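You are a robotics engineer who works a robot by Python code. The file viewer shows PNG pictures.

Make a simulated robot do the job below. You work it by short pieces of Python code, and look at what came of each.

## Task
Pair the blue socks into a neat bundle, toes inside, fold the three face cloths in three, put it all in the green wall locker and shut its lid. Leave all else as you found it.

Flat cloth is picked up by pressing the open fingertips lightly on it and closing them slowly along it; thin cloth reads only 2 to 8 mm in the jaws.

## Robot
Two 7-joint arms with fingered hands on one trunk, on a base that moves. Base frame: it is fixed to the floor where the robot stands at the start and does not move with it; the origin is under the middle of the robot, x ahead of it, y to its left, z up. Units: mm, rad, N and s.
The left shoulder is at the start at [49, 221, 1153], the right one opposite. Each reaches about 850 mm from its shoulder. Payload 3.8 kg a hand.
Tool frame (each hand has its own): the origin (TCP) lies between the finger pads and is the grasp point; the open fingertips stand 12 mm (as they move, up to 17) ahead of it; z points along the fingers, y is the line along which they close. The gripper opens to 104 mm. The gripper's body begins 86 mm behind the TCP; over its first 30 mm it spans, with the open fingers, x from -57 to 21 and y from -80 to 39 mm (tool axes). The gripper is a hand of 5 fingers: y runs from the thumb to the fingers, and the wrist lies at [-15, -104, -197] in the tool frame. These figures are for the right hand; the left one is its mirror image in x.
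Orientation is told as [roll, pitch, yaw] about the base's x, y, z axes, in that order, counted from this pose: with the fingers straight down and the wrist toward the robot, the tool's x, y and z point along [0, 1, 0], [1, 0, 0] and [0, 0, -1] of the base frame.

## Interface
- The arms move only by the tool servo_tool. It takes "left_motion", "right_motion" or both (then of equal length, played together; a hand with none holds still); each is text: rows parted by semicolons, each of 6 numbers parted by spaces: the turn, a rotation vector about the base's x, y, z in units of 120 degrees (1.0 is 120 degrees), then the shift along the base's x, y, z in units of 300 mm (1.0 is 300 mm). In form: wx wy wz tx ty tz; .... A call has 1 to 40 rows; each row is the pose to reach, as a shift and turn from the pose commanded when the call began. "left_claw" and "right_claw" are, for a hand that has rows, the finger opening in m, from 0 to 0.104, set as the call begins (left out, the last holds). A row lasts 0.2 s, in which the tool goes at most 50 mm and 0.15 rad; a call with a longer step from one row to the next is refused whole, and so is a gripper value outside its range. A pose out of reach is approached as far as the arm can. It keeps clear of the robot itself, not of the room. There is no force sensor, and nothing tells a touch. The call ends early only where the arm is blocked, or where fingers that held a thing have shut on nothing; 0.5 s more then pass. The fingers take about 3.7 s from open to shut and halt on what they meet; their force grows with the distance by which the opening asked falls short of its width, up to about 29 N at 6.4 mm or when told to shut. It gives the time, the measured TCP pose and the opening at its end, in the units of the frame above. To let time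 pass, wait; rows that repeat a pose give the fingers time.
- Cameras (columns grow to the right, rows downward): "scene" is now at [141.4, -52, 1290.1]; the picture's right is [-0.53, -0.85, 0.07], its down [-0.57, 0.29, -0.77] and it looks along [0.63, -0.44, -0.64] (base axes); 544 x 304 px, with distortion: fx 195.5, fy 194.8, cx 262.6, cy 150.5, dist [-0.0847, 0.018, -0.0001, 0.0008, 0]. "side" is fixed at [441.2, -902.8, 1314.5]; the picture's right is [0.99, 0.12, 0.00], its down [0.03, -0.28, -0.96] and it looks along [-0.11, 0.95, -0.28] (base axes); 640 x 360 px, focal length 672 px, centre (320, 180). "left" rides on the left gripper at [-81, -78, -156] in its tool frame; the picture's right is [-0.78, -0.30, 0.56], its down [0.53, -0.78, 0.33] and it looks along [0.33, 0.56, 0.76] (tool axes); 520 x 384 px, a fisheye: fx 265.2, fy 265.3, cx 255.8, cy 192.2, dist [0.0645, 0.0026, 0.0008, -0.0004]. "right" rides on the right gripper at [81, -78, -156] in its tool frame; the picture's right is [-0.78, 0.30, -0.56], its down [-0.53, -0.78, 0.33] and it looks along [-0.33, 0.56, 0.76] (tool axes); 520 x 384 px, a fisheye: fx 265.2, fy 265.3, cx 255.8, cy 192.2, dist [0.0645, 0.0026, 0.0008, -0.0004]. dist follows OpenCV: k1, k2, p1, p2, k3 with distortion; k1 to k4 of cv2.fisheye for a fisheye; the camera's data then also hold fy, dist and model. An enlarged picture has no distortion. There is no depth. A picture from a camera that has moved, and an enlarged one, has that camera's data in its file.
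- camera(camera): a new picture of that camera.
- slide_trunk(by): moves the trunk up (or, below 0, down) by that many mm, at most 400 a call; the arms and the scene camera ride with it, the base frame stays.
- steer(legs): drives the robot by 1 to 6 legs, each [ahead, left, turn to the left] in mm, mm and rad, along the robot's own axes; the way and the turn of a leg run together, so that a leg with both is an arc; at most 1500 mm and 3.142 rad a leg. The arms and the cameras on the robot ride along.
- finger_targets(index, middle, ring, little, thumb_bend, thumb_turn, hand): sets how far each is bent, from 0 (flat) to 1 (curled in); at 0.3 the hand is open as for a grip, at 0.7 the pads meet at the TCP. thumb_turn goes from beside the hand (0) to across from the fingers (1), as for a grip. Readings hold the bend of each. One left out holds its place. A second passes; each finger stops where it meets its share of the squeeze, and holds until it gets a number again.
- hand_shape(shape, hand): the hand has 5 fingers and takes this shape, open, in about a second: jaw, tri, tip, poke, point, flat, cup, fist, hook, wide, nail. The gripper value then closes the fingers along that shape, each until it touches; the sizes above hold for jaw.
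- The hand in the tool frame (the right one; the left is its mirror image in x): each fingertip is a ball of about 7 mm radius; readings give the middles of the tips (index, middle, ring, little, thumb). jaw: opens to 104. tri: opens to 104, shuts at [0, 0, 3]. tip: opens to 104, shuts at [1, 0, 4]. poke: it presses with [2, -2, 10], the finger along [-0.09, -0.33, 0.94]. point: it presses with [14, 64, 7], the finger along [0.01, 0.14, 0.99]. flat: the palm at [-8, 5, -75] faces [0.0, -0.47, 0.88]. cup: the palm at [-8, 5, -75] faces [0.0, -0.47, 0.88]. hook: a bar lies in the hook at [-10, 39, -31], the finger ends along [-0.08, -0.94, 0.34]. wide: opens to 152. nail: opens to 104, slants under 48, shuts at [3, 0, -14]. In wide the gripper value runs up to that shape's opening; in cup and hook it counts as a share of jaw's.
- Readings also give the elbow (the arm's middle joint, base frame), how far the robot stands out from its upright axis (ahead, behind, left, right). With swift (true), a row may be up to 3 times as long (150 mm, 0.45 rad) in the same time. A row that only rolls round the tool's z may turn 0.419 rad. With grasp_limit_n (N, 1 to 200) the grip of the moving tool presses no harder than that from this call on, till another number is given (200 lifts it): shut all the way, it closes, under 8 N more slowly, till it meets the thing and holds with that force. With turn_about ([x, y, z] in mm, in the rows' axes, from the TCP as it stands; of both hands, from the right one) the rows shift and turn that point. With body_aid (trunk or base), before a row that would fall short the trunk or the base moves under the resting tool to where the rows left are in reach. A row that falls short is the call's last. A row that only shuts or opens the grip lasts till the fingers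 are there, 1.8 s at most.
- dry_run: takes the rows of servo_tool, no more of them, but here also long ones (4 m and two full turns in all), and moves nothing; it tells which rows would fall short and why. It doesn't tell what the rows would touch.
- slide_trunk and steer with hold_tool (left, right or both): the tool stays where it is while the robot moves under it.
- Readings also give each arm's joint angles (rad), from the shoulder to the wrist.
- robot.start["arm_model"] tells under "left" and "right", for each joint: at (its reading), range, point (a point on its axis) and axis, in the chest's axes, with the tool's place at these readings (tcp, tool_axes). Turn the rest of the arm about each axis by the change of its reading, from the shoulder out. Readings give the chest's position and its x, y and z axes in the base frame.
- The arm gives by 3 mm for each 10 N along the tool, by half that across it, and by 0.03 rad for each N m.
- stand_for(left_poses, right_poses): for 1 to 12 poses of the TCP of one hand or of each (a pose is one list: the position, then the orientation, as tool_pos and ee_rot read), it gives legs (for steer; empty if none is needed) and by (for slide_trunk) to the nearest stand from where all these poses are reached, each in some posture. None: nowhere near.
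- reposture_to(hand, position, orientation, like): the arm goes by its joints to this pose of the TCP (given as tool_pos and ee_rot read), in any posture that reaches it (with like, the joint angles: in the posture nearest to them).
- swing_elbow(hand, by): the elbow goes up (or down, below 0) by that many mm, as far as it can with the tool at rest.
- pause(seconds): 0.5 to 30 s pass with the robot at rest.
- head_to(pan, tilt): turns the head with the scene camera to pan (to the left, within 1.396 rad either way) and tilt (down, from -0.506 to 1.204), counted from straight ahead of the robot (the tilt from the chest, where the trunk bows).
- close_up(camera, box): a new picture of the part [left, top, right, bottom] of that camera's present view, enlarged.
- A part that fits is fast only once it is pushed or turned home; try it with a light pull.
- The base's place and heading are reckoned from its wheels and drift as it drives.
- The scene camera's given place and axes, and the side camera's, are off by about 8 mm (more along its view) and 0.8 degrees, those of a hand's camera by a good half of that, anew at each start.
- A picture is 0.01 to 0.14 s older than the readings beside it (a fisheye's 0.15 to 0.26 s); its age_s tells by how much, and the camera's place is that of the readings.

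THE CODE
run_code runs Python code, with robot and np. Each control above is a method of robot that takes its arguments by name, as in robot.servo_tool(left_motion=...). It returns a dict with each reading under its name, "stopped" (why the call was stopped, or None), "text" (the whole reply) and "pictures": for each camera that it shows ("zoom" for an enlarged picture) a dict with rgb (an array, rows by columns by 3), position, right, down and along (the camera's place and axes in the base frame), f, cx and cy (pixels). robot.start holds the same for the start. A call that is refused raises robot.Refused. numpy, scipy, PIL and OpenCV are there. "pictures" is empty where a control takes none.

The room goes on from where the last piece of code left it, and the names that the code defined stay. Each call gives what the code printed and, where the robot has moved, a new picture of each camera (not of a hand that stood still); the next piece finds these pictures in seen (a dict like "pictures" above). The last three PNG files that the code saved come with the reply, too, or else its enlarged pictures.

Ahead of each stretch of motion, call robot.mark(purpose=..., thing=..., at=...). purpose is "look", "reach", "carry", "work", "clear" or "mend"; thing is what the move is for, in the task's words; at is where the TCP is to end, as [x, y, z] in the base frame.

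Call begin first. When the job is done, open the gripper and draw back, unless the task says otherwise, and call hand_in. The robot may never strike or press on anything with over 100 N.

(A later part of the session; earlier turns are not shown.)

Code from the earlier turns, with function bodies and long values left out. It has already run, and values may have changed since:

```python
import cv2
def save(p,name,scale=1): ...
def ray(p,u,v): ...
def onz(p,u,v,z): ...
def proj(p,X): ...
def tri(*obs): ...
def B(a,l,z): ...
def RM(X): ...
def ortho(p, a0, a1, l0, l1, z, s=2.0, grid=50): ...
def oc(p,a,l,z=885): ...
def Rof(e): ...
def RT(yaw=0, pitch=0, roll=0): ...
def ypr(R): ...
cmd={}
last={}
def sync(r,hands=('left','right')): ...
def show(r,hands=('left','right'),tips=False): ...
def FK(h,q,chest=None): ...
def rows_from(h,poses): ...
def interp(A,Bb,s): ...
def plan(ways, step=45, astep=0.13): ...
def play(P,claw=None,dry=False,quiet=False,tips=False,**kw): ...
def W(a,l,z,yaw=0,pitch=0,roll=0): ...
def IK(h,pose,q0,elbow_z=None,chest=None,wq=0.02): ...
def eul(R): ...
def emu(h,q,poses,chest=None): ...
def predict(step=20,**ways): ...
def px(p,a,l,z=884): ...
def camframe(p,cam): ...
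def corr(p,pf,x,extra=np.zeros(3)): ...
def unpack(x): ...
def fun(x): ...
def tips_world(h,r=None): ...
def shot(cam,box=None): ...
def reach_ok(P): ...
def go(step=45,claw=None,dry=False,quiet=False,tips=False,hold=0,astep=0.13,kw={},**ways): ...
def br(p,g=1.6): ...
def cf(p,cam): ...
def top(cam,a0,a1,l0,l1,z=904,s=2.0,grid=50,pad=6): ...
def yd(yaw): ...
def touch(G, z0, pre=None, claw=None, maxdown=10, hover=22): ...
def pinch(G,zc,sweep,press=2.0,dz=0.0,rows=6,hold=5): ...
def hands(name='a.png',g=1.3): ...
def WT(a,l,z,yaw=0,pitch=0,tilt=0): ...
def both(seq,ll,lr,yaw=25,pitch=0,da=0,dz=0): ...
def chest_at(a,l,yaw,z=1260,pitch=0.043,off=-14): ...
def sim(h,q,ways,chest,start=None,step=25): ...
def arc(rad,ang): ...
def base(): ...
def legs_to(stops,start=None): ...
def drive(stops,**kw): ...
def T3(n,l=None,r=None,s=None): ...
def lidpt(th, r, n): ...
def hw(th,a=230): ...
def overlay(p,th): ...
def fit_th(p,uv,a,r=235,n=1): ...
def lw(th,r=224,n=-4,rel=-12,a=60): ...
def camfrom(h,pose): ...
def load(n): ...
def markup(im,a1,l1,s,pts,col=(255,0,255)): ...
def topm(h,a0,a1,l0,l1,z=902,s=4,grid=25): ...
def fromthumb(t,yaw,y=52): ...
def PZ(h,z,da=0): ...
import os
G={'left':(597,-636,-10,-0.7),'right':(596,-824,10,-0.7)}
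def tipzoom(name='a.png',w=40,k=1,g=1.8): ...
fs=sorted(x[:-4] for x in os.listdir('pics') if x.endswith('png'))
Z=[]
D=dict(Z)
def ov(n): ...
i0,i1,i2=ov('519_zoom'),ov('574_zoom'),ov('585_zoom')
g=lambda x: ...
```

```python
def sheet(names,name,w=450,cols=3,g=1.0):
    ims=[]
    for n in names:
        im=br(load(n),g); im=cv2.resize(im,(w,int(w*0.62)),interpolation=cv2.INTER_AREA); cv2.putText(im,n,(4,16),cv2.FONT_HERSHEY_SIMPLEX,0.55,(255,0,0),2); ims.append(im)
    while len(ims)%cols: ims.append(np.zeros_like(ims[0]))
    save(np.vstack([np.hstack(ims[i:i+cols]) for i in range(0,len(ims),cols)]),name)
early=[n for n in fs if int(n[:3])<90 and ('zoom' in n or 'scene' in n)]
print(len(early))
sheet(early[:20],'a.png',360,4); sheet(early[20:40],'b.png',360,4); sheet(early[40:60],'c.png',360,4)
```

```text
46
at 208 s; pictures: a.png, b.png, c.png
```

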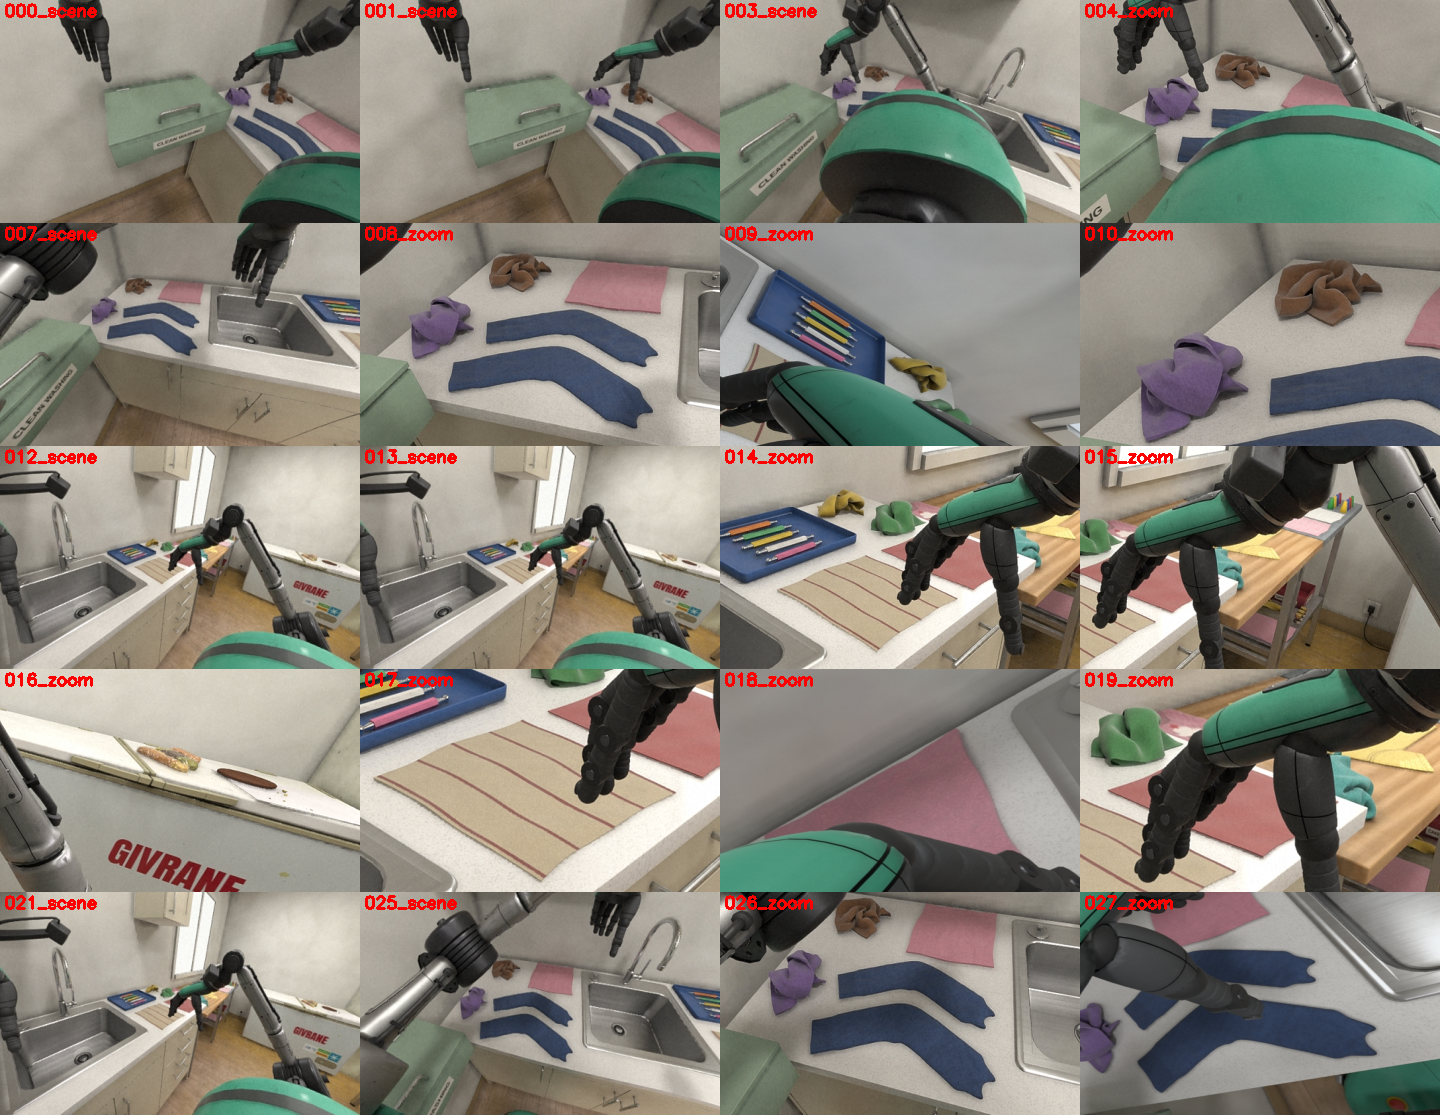

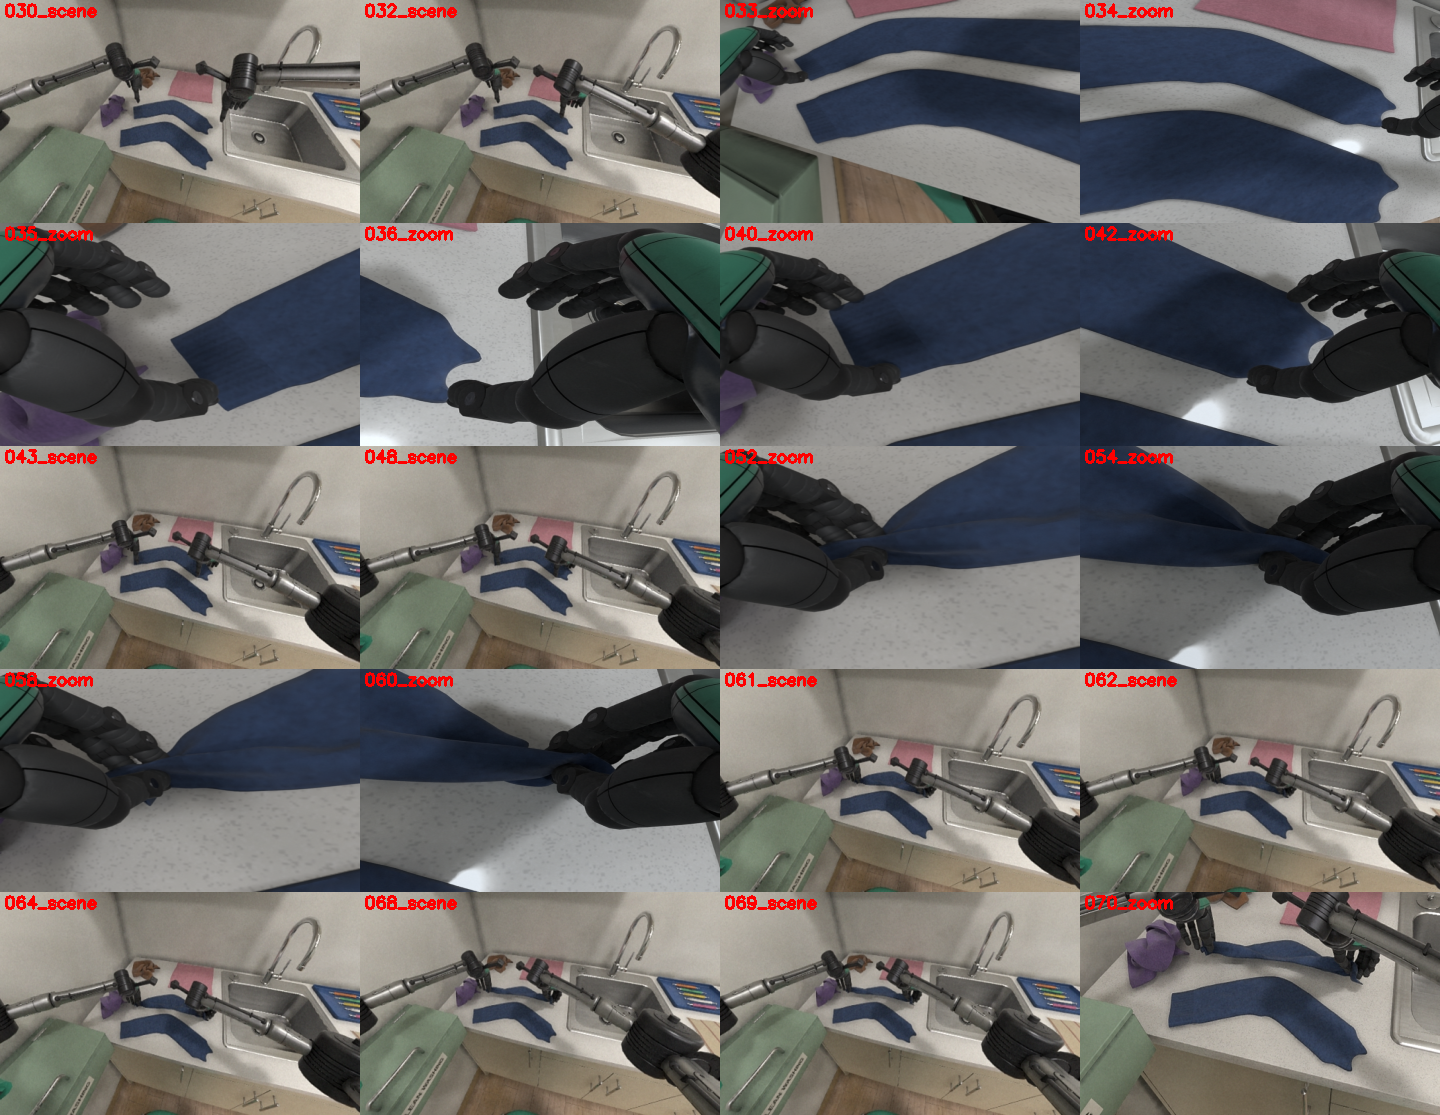

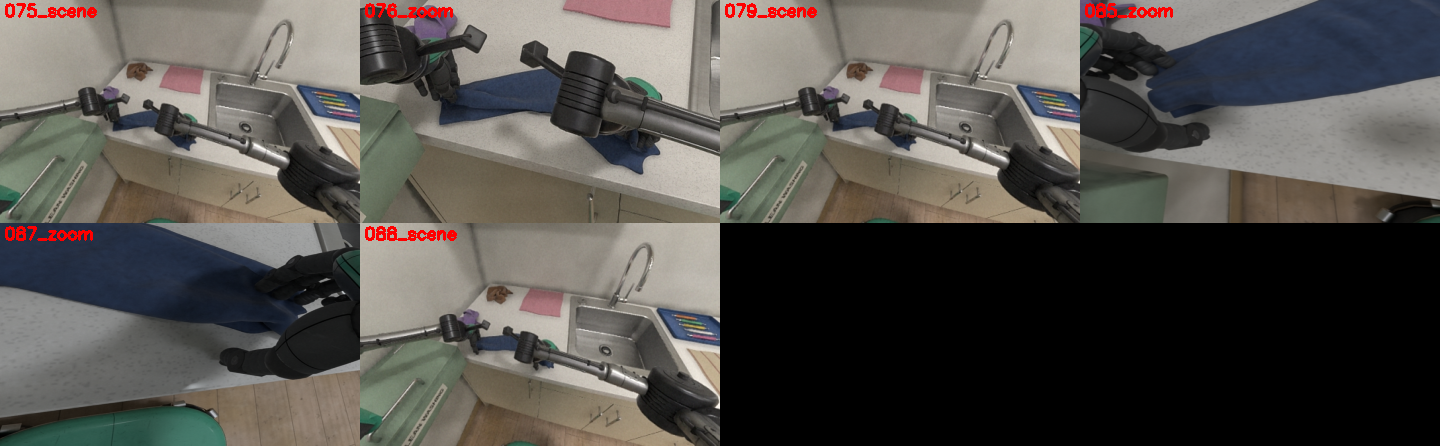

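```python
robot.mark(purpose='mend',thing='striped face cloth',at=list(B(597,-732,895)))
r=go(step=12,left=[PZ('left',916)],right=[PZ('right',916)],quiet=True)
for h in G:
    r=robot.hand_shape(shape='flat',hand=h); last.update(r)
show(r,tips=True)
for h in G: print(np.array([RM(x) for x in tips_world(h)]).round(1))
save(br(shot('scene',[195,110,325,205]),1.0),'b.png',1.5)
save(np.hstack([br(shot('left'),1.3),br(shot('right'),1.3)]),'a.png',1.3)
```

```text
t 211.0 stopped None
  left [ 597.5 -638.7  915.5] ypr [-10.   -0.8   0.2] err [ 0.5 -2.7 -0.5] w 95.8 elbow [ 342. -315. 1125.] q [ 0.9   0.84 -1.27  2.08  0.48 -1.24  1.09]
    tips [[-12.0, 96.2, -25.0], [10.7, 106.5, -20.3], [33.3, 98.3, -23.8], [54.8, 76.2, -35.9], [-41.9, 56.1, -46.6]] [0.01, 0.0, 0.0, 0.0, 0.32, 0.0]
  right [ 596.2 -826.3  914.8] ypr [ 9.7 -0.7  0.1] err [ 0.2 -2.3 -1.2] w 95.8 elbow [  378. -1154.  1203.] q [ 1.38  0.84 -1.78  2.07  0.57 -1.09  1.36]
    tips [[11.3, 94.3, -22.3], [-11.5, 104.2, -17.2], [-31.0, 98.2, -23.6], [-52.6, 71.9, -31.6], [54.8, 49.0, -46.4]] [0.03, 0.02, 0.01, 0.05, 0.33, 0.05]
[[ 689.7 -667.3  941.8]
 [ 703.9 -646.8  937.3]
 [ 699.7 -623.1  940.8]
 [ 681.5 -598.1  952.7]
 [ 644.7 -689.8  962.7]]
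[[ 687.  -799.4  938.3]
 [ 700.7 -820.1  933.2]
 [ 698.  -840.4  939.5]
 [ 675.6 -866.2  947.2]
 [ 634.8 -764.2  961.9]]
at 211 s; pictures: scene, right, left, side, b.png, a.png
```

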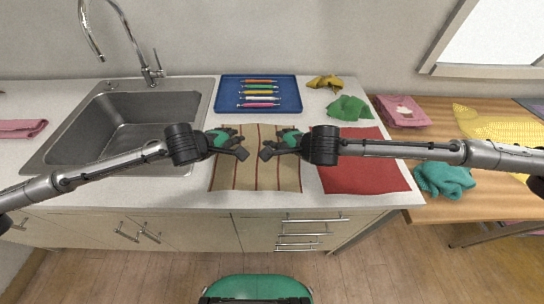

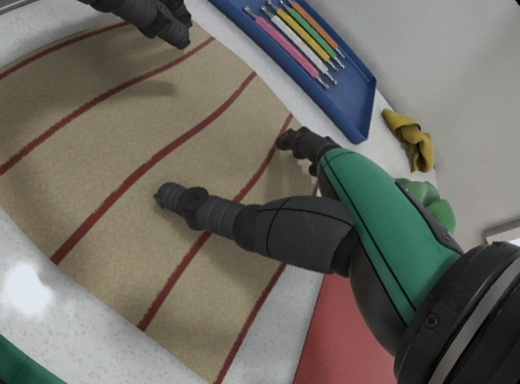

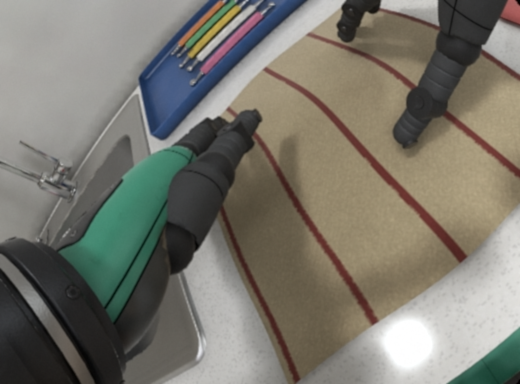

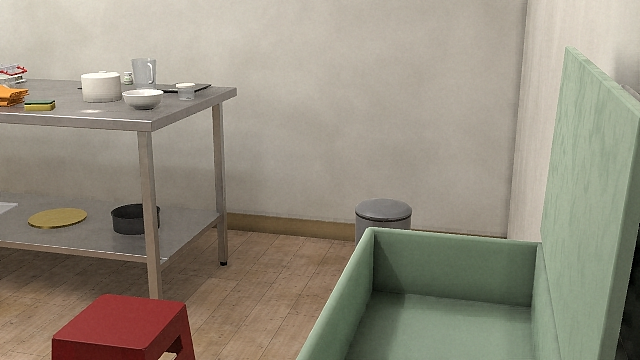

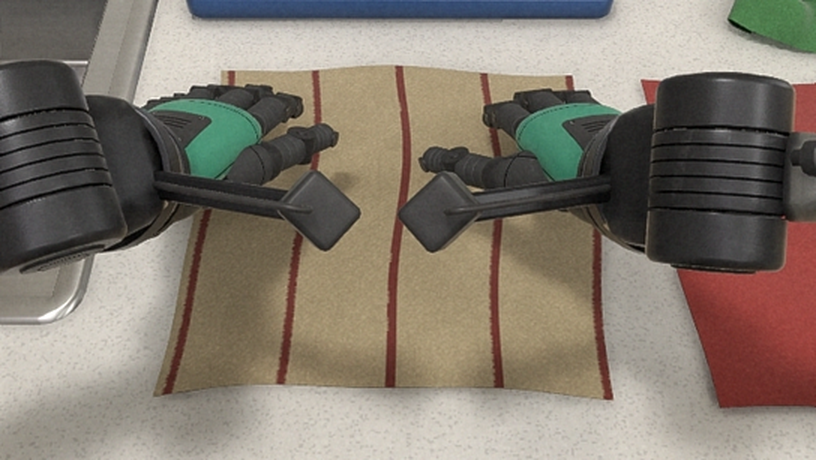

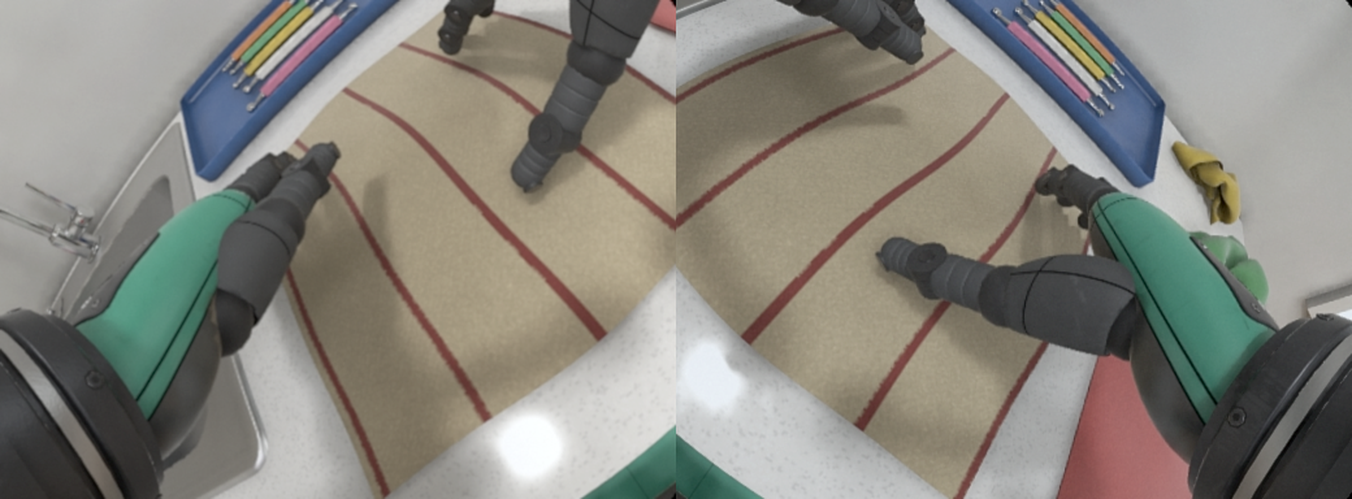

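```python
def WP(h,pt,a,l,z,yaw=0,pitch=0,roll=0):
    R=RT(yaw,pitch,roll); pt=np.array(pt,float)*([-1,1,1] if h=='left' else 1)
    return (B(a,l,z)-R@pt,R)
MID=[-10.8,106.5,-20.3]
GL={'left':(-645,-10),'right':(-818,10)}
def PM(h,a,z,pitch=-10): return WP(h,MID,a,GL[h][0],z,GL[h][1],pitch)
robot.mark(purpose='reach',thing='striped face cloth',at=list((PM('left',703,913)[0]+PM('right',703,913)[0])/2))
r=go(step=[14,4],left=[PM('left',703,919),PM('left',703,913)],right=[PM('right',703,919),PM('right',703,913)],tips=True)
z={'left':913,'right':913}
def zs(h): return np.array([RM(x)[2] for x in tips_world(h)]).round(1)
def ez(h): return round(last[h+'_tool_pos'][2]-cmd[h][0][2],1)
print([zs(h) for h in z])
for it in range(4):
    todo=[h for h in z if zs(h)[1]-z[h]<1.5]
    if not todo: break
    for h in todo: z[h]-=2.0
    r=go(step=4,quiet=True,**{h:[PM(h,703,z[h])] for h in todo})
    print(z,[ez(h) for h in z],[zs(h) for h in z])
show(r,tips=True)
tipzoom()
```

```text
t 212.5 stopped None
  left [ 601.3 -640.4  874.8] ypr [-10.   -9.9  -0.1] err [ 0.  -2.3  0.3] w 95.8 elbow [ 323. -312. 1107.] q [ 0.79  0.85 -1.34  2.05  0.15 -1.08  1.25]
    tips [[-12.0, 96.2, -25.0], [10.7, 107.1, -21.3], [33.3, 98.3, -23.8], [55.4, 75.5, -35.9], [-39.6, 56.7, -47.4]] [0.01, 0.0, 0.0, 0.0, 0.7, 0.0]
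  right [ 602.  -827.3  874.4] ypr [  9.7 -10.2   0.1] err [ 0.7 -2.4 -0.1] w 0.0 elbow [  366. -1154.  1171.] q [ 1.22  0.84 -1.81  2.04  0.18 -1.03  1.54]
    tips [[12.1, 96.1, -25.4], [-11.4, 106.7, -20.3], [-31.0, 95.9, -23.8], [-54.4, 73.0, -32.7], [41.5, 57.2, -46.4]] [0.0, 0.0, 0.01, 0.03, 0.32, 0.0]
[array([916. , 914.2, 915.1, 923.1, 931.3]), array([916.4, 913.2, 914.7, 919.4, 930.3])]
{'left': 911.0, 'right': 911.0} [np.float64(1.3), np.float64(0.1)] [array([915.5, 913.7, 914.6, 922.4, 930.6]), array([915.2, 913. , 913.5, 918. , 928.8])]
t 213.2 stopped None
  left [ 601.7 -640.4  873.8] ypr [-10.  -10.2  -0.1] err [ 0.4 -2.4  1.3] w 95.8 elbow [ 322. -312. 1106.] q [ 0.78  0.85 -1.34  2.04  0.14 -1.08  1.25]
    tips [[-12.0, 96.2, -25.0], [10.7, 107.1, -21.3], [33.3, 98.3, -23.8], [55.4, 75.5, -35.9], [-39.6, 56.7, -47.4]] [0.01, 0.0, 0.0, 0.0, 0.7, 0.0]
  right [ 601.7 -827.6  872.6] ypr [  9.7 -10.5   0.1] err [ 0.4 -2.6  0.1] w 0.0 elbow [  366. -1153.  1170.] q [ 1.22  0.84 -1.81  2.04  0.17 -1.03  1.55]
    tips [[12.1, 96.1, -25.4], [-11.6, 107.1, -21.2], [-31.0, 95.9, -23.8], [-54.4, 73.0, -32.7], [41.5, 57.2, -46.4]] [0.0, 0.0, 0.0, 0.03, 0.32, 0.0]
at 213 s; pictures: scene, right, left, side, a.png
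```

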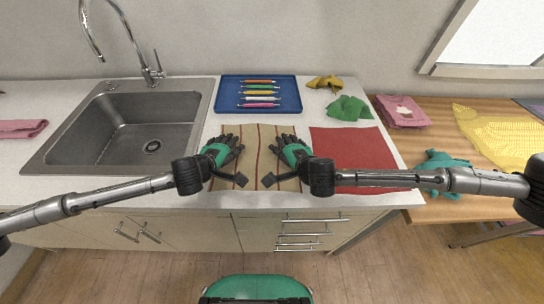

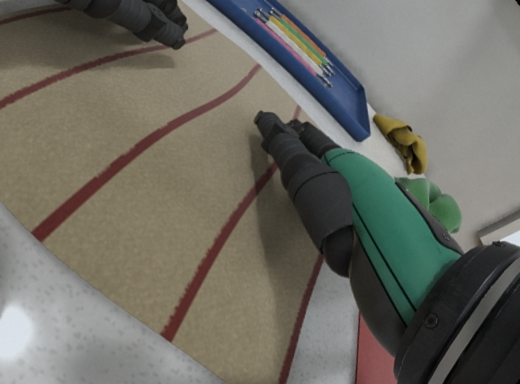

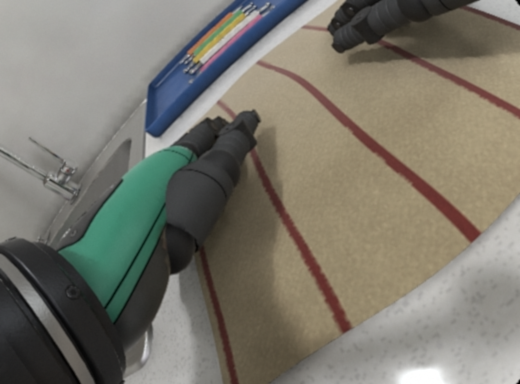

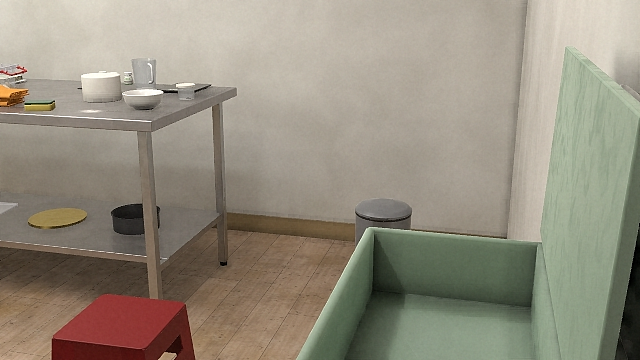

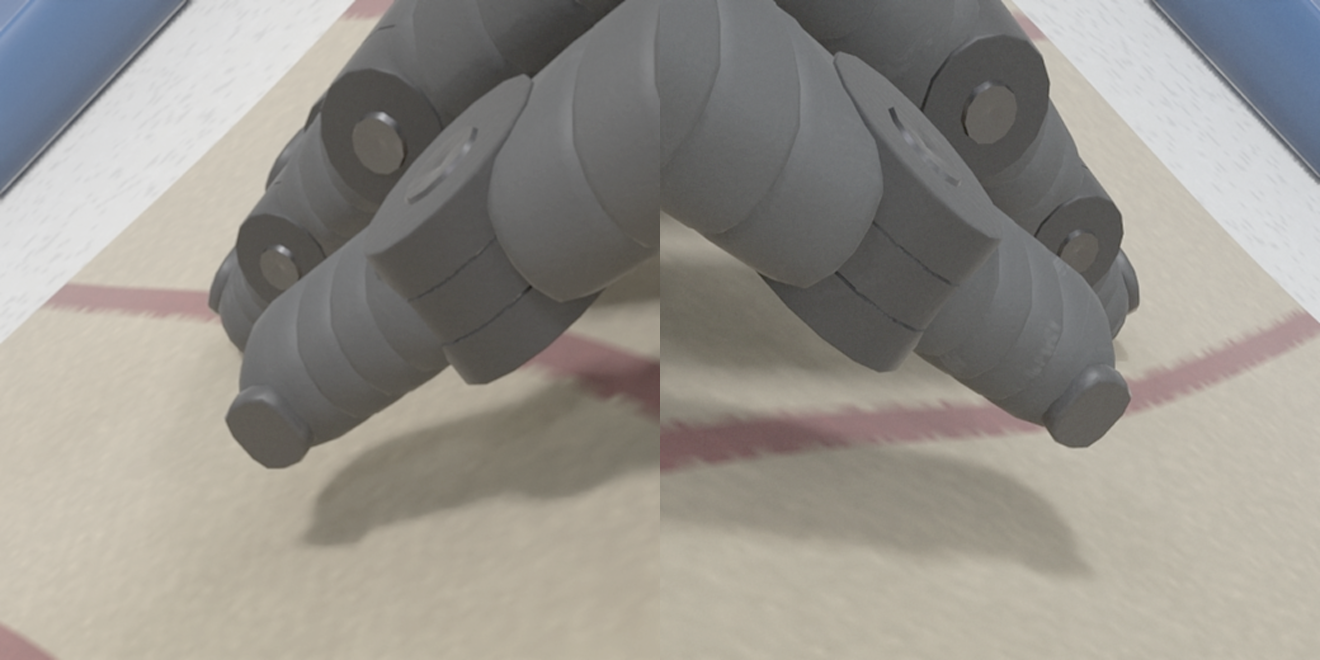

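```python
robot.mark(purpose='work',thing='striped face cloth',at=list((PM('left',678,911)[0]+PM('right',678,911)[0])/2))
r=go(step=2.5,left=[PM('left',701,910.5),PM('left',678,910.5)],right=[PM('right',701,909.5),PM('right',678,909.5)],tips=True)
print([zs(h) for h in z])
tipzoom()
save(br(shot('scene',[195,110,325,205]),1.0),'b.png',1.5)
```

```text
t 215.9 stopped None
  left [ 577.2 -641.2  873.4] ypr [ -9.9 -10.4  -0.1] err [ 0.9 -3.1  1.4] w 95.8 elbow [ 312. -305. 1104.] q [ 0.74  0.88 -1.34  2.12  0.08 -1.11  1.28]
    tips [[-12.0, 96.2, -25.0], [11.3, 106.2, -20.0], [33.3, 98.3, -23.8], [55.4, 75.5, -35.9], [-39.6, 56.7, -47.4]] [0.01, 0.0, 0.0, 0.0, 0.7, 0.0]
  right [ 579.1 -826.8  872.7] ypr [  9.7 -10.9  -0. ] err [ 2.7 -1.8  1.7] w 0.0 elbow [  360. -1159.  1169.] q [ 1.21  0.87 -1.84  2.12  0.12 -1.08  1.59]
    tips [[12.1, 96.1, -25.4], [-10.9, 106.8, -20.0], [-33.4, 97.5, -23.8], [-54.4, 73.0, -32.7], [41.5, 57.2, -46.4]] [0.0, 0.0, 0.0, 0.02, 0.32, 0.0]
[array([915.4, 912.3, 914.5, 922.3, 930.4]), array([915.8, 912.5, 914.5, 918.6, 929.1])]
at 216 s; pictures: scene, right, left, side, a.png, b.png
```

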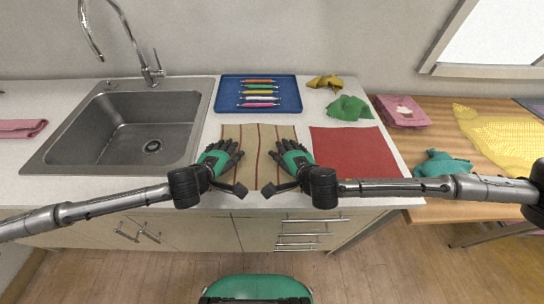

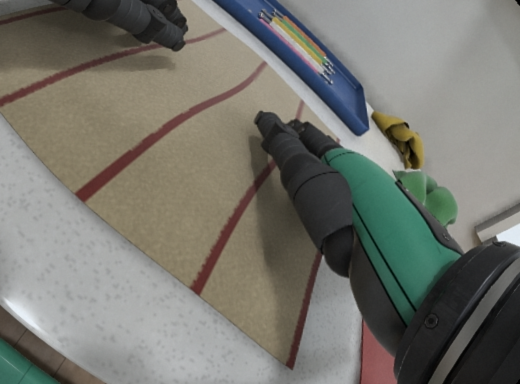

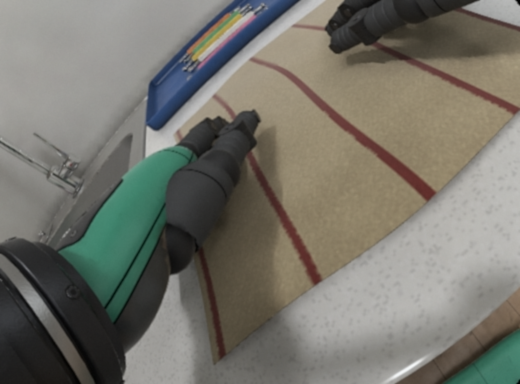

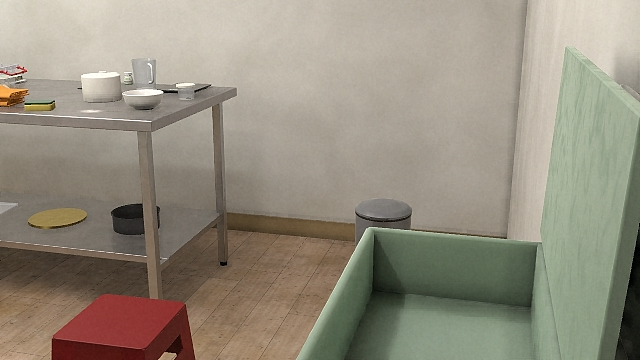

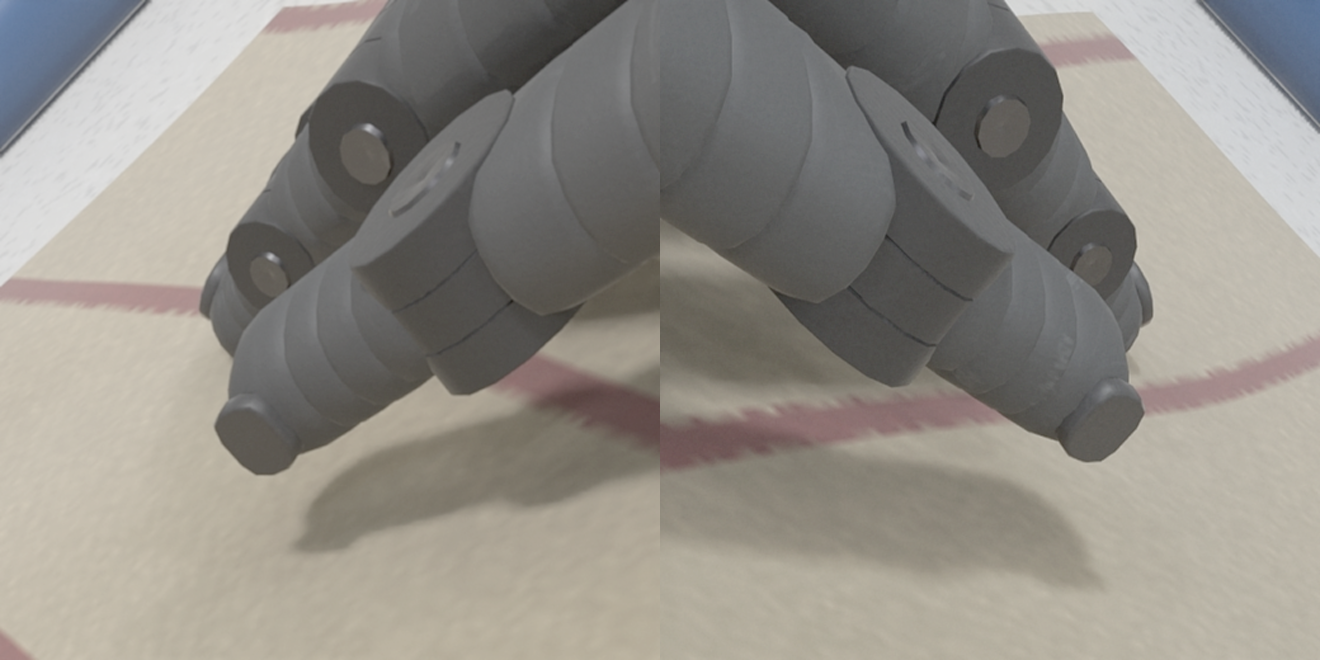

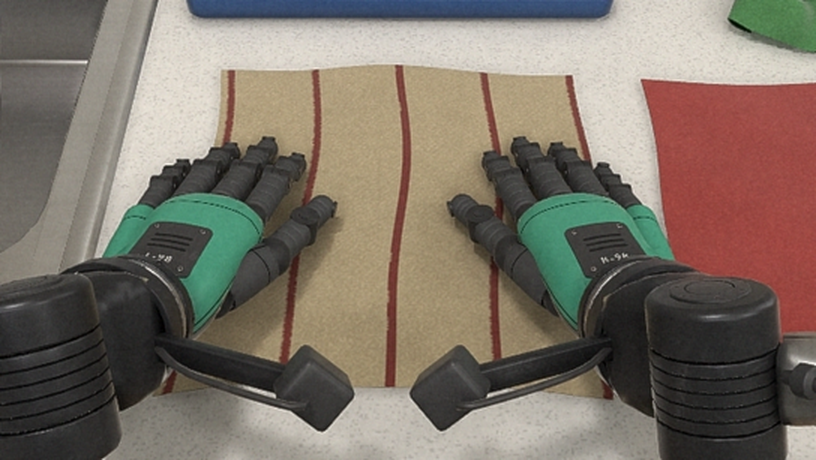

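```python
mid=[n for n in fs if 90<=int(n[:3])<330 and 'zoom' in n]
print(len(mid))
sheet(mid[:30],'a.png',290,5); sheet(mid[30:60],'b.png',290,5); sheet(mid[60:90],'c.png',290,5)
```

```text
63
at 216 s; pictures: a.png, b.png, c.png
```

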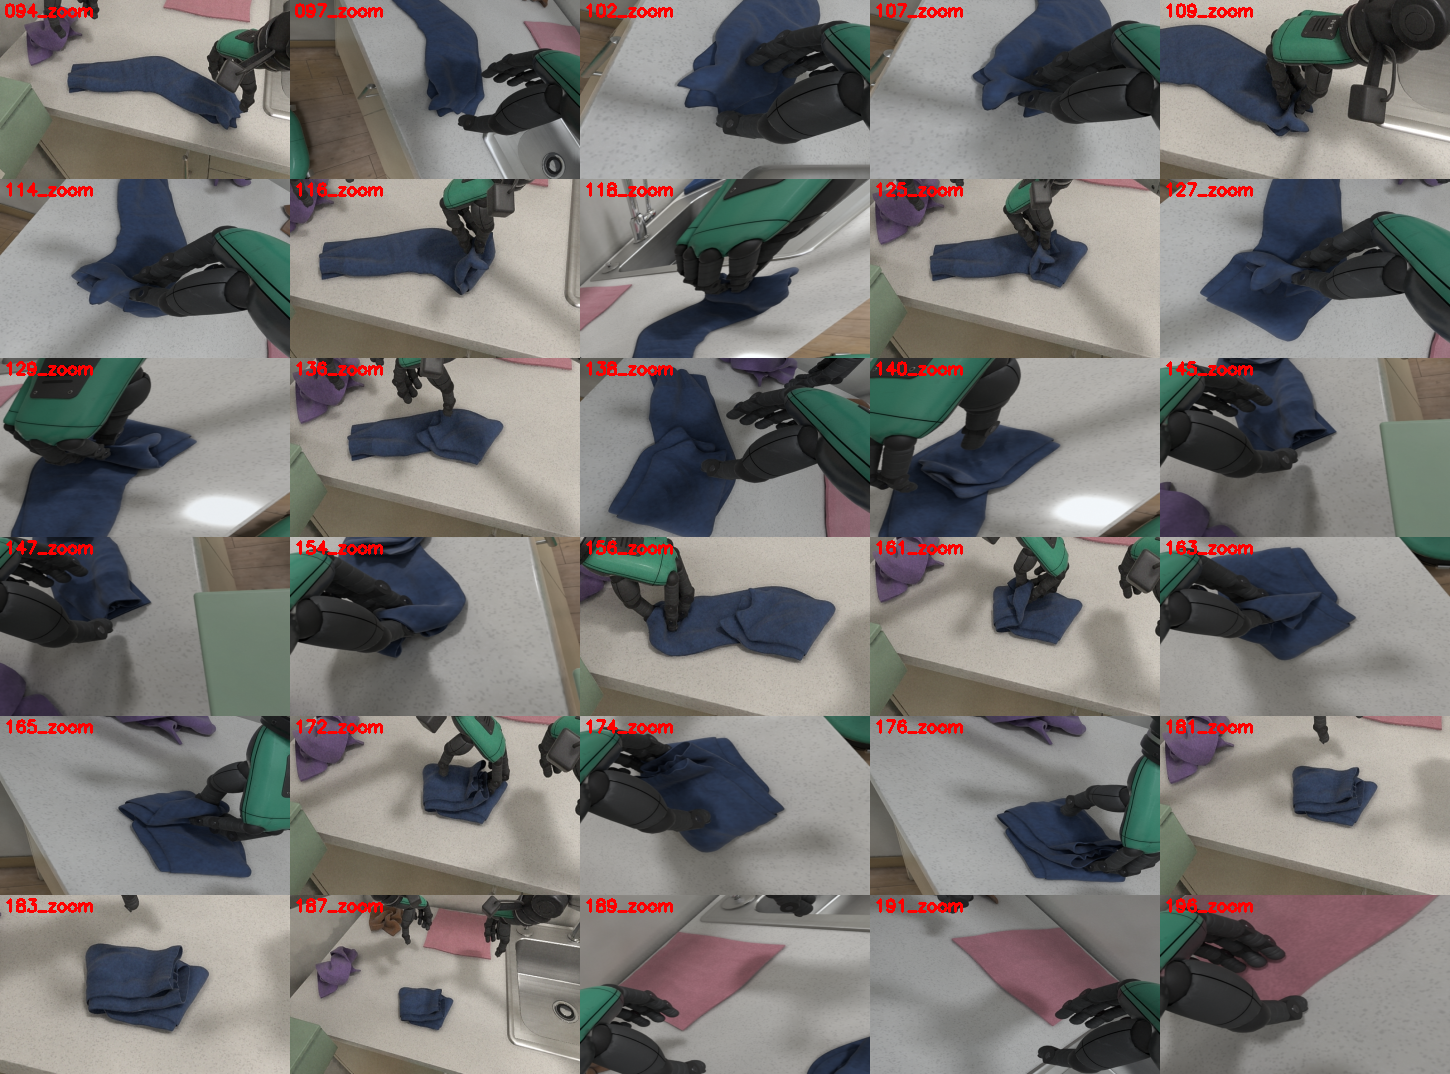

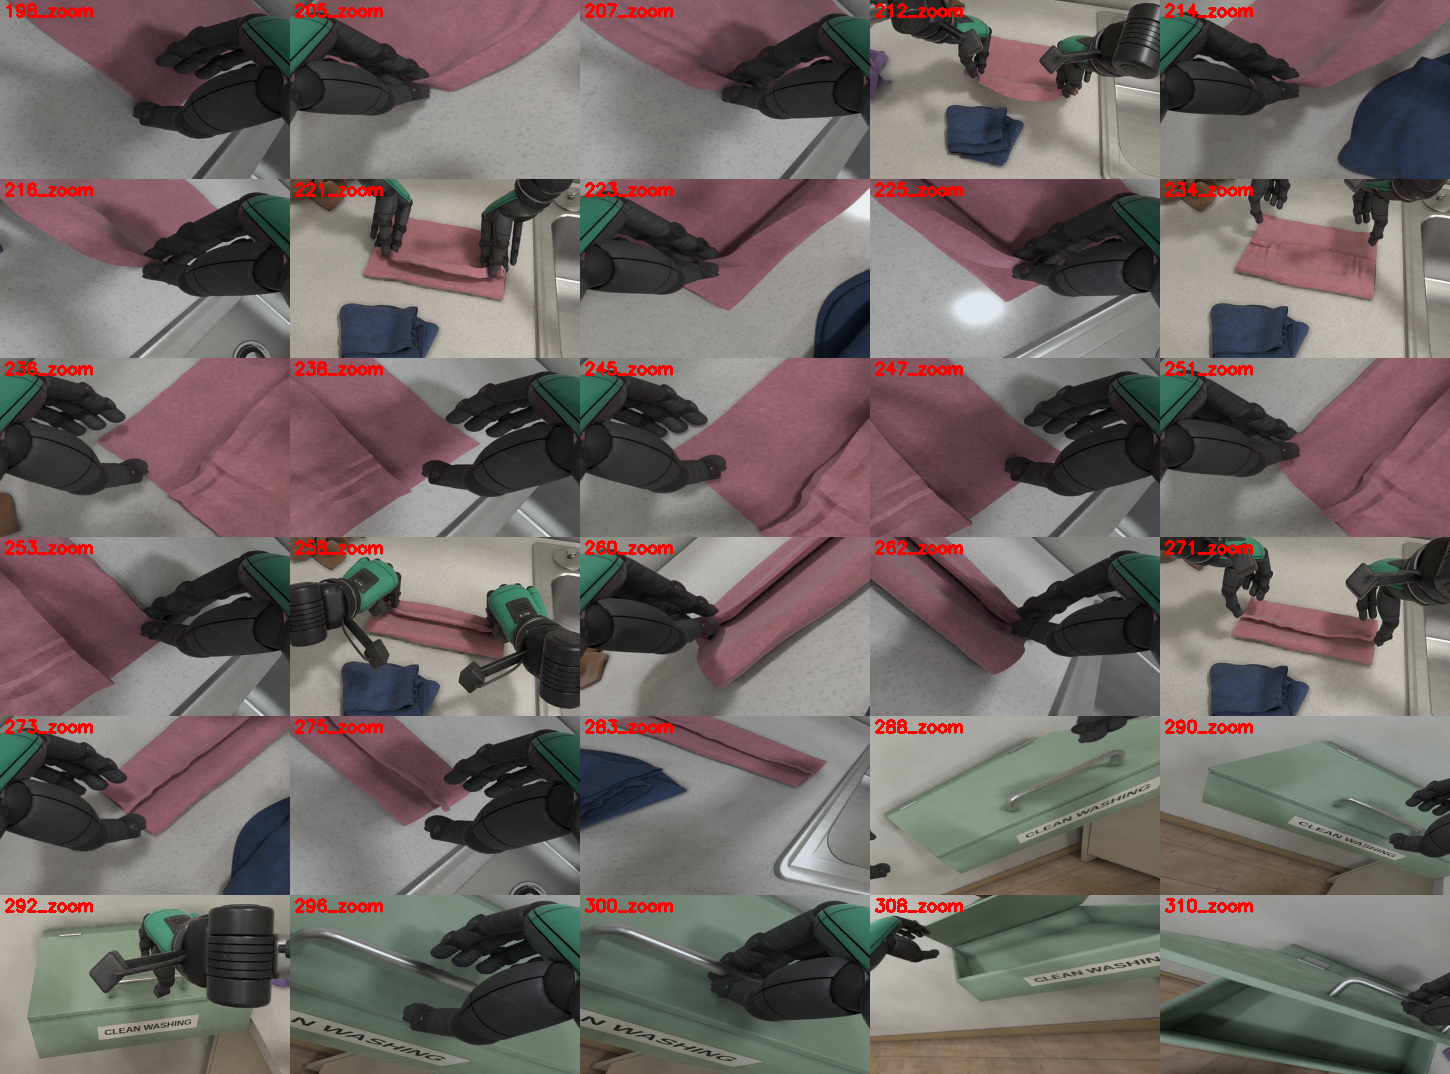

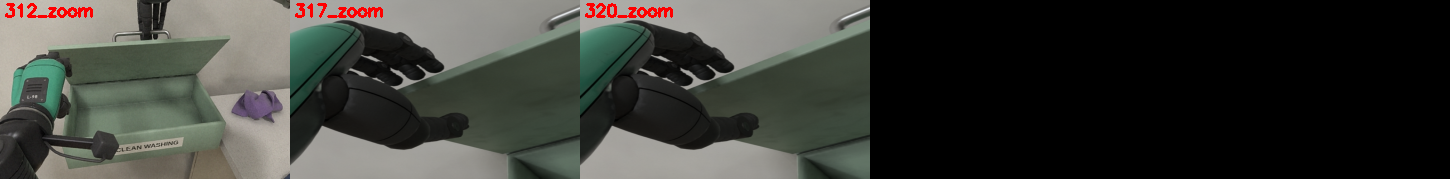

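```python
ref=shot('scene',[195,110,325,205])
robot.mark(purpose='work',thing='striped face cloth',at=list((PM('left',715,911)[0]+PM('right',715,911)[0])/2))
r=go(step=2.0,left=[PM('left',681,911.5),PM('left',717,915.0)],right=[PM('right',681,909),PM('right',717,902)],tips=True)
print([zs(h) for h in z])
def diffview(ref,name='a.png',box=[195,110,325,205],rng=(440,820,-900,-560)):
    now=shot('scene',box)
    i0,i1=[ortho(p,*rng,903,2.0,grid=0) for p in (ref,now)]
    g=lambda x:cv2.cvtColor(x,cv2.COLOR_RGB2GRAY)
    save(np.hstack([np.dstack([g(i0),g(i1),g(i1)]),i1]),name,1); return now
now=diffview(ref)
```

```text
t 221.3 stopped None
  left [ 614.9 -640.6  876.8] ypr [-10.1 -10.1   0.2] err [-0.4 -2.6  0.3] w 95.8 elbow [ 331. -317. 1108.] q [ 0.82  0.83 -1.34  2.    0.17 -1.07  1.23]
    tips [[-12.0, 96.2, -25.0], [10.4, 106.0, -19.0], [33.3, 98.3, -23.8], [55.4, 75.5, -35.9], [-39.6, 56.7, -47.4]] [0.01, 0.0, 0.0, 0.0, 0.7, 0.0]
  right [ 616.6 -825.8  868.9] ypr [ 10.  -12.4   0. ] err [ 1.3 -0.9  5.4] w 95.8 elbow [  371. -1149.  1169.] q [ 1.23  0.82 -1.83  1.99  0.13 -1.    1.58]
    tips [[12.1, 96.1, -25.4], [-9.2, 106.3, -20.8], [-33.4, 97.5, -23.8], [-54.7, 74.2, -32.9], [41.5, 57.2, -46.4]] [0.0, 0.0, 0.0, 0.02, 0.32, 0.0]
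[array([918.2, 914.1, 917.5, 925.5, 933.3]), array([914.3, 912. , 913. , 916.9, 926.5])]
at 221 s; pictures: scene, right, left, side, a.png
```

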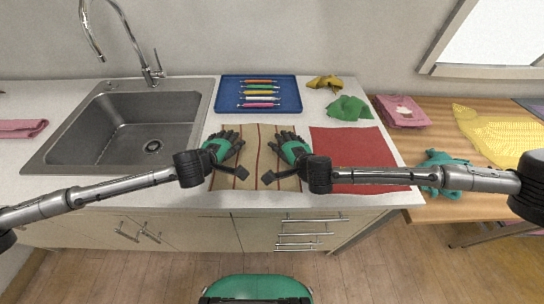

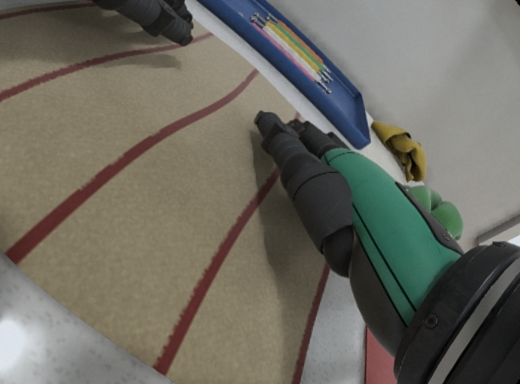

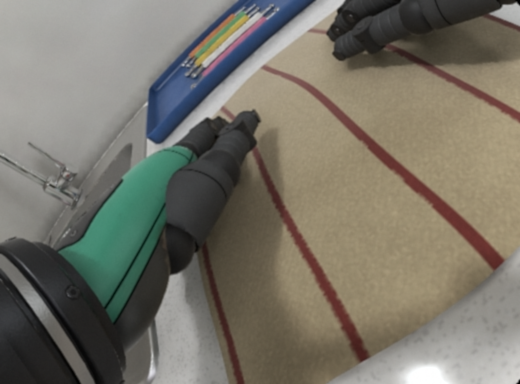

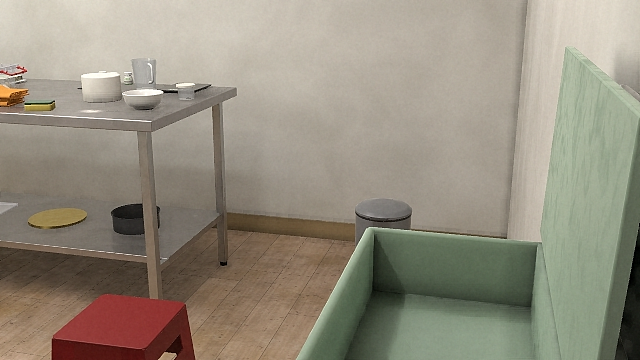

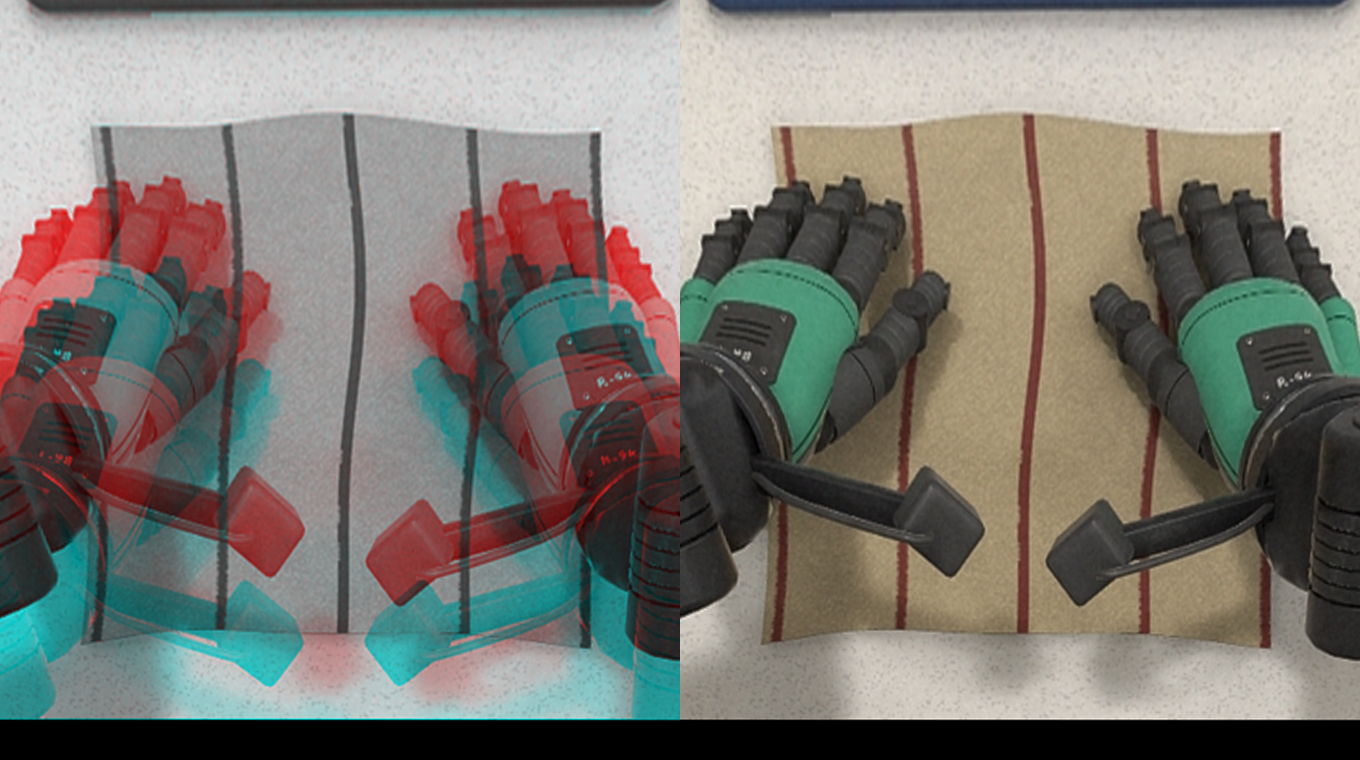

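```python
robot.mark(purpose='clear',thing='striped face cloth',at=list(B(560,-732,975)))
r=go(step=[15,35],left=[PM('left',715,935),W(560,-630,975,-25,0)],right=[PM('right',715,935),W(560,-835,975,25,0)])
robot.mark(purpose='reach',thing='red face cloth',at=list(B(520,-1040,922)))
for h in G:
    r=robot.hand_shape(shape='jaw',hand=h); last.update(r)
r=drive([(149,-1040,0)])
save(br(shot('scene'),1.0),'a.png',2)
save(np.hstack([topm('left',440,800,-1210,-870,903,2),topm('right',440,800,-1210,-870,903,2)]),'b.png',1)
```

```text
t 223.6 stopped None
  left [ 559.9 -632.5  974.6] ypr [-25.2   0.2   0.1] err [-0.1 -2.5 -0.4] w 95.8 elbow [ 326. -280. 1165.] q [ 1.01  1.01 -1.24  2.26  0.75 -1.17  0.84]
  right [ 560.8 -837.   974.3] ypr [25.1 -0.2 -0.1] err [ 0.8 -2.  -0.7] w 95.8 elbow [  343. -1191.  1241.] q [ 1.55  1.03 -1.8   2.26  0.8  -0.97  1.04]
t 228.0 stopped None
  left [ 558.3 -942.   974.2] ypr [-25.6   0.2   0.1] err [0. 0. 0.] w 96.6 elbow [ 327. -590. 1165.] q [ 1.01  1.01 -1.24  2.26  0.75 -1.17  0.84]
  right [  557.8 -1146.5   974.3] ypr [24.7 -0.2 -0.2] err [0. 0. 0.] w 95.1 elbow [  338. -1500.  1241.] q [ 1.55  1.03 -1.8   2.26  0.8  -0.97  1.04]
base [ 1.4820e+02 -1.0403e+03 -6.0000e-01] [490.0, 390.0, 520.0, 520.0]
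at 229 s; pictures: scene, right, left, side, a.png, b.png
```

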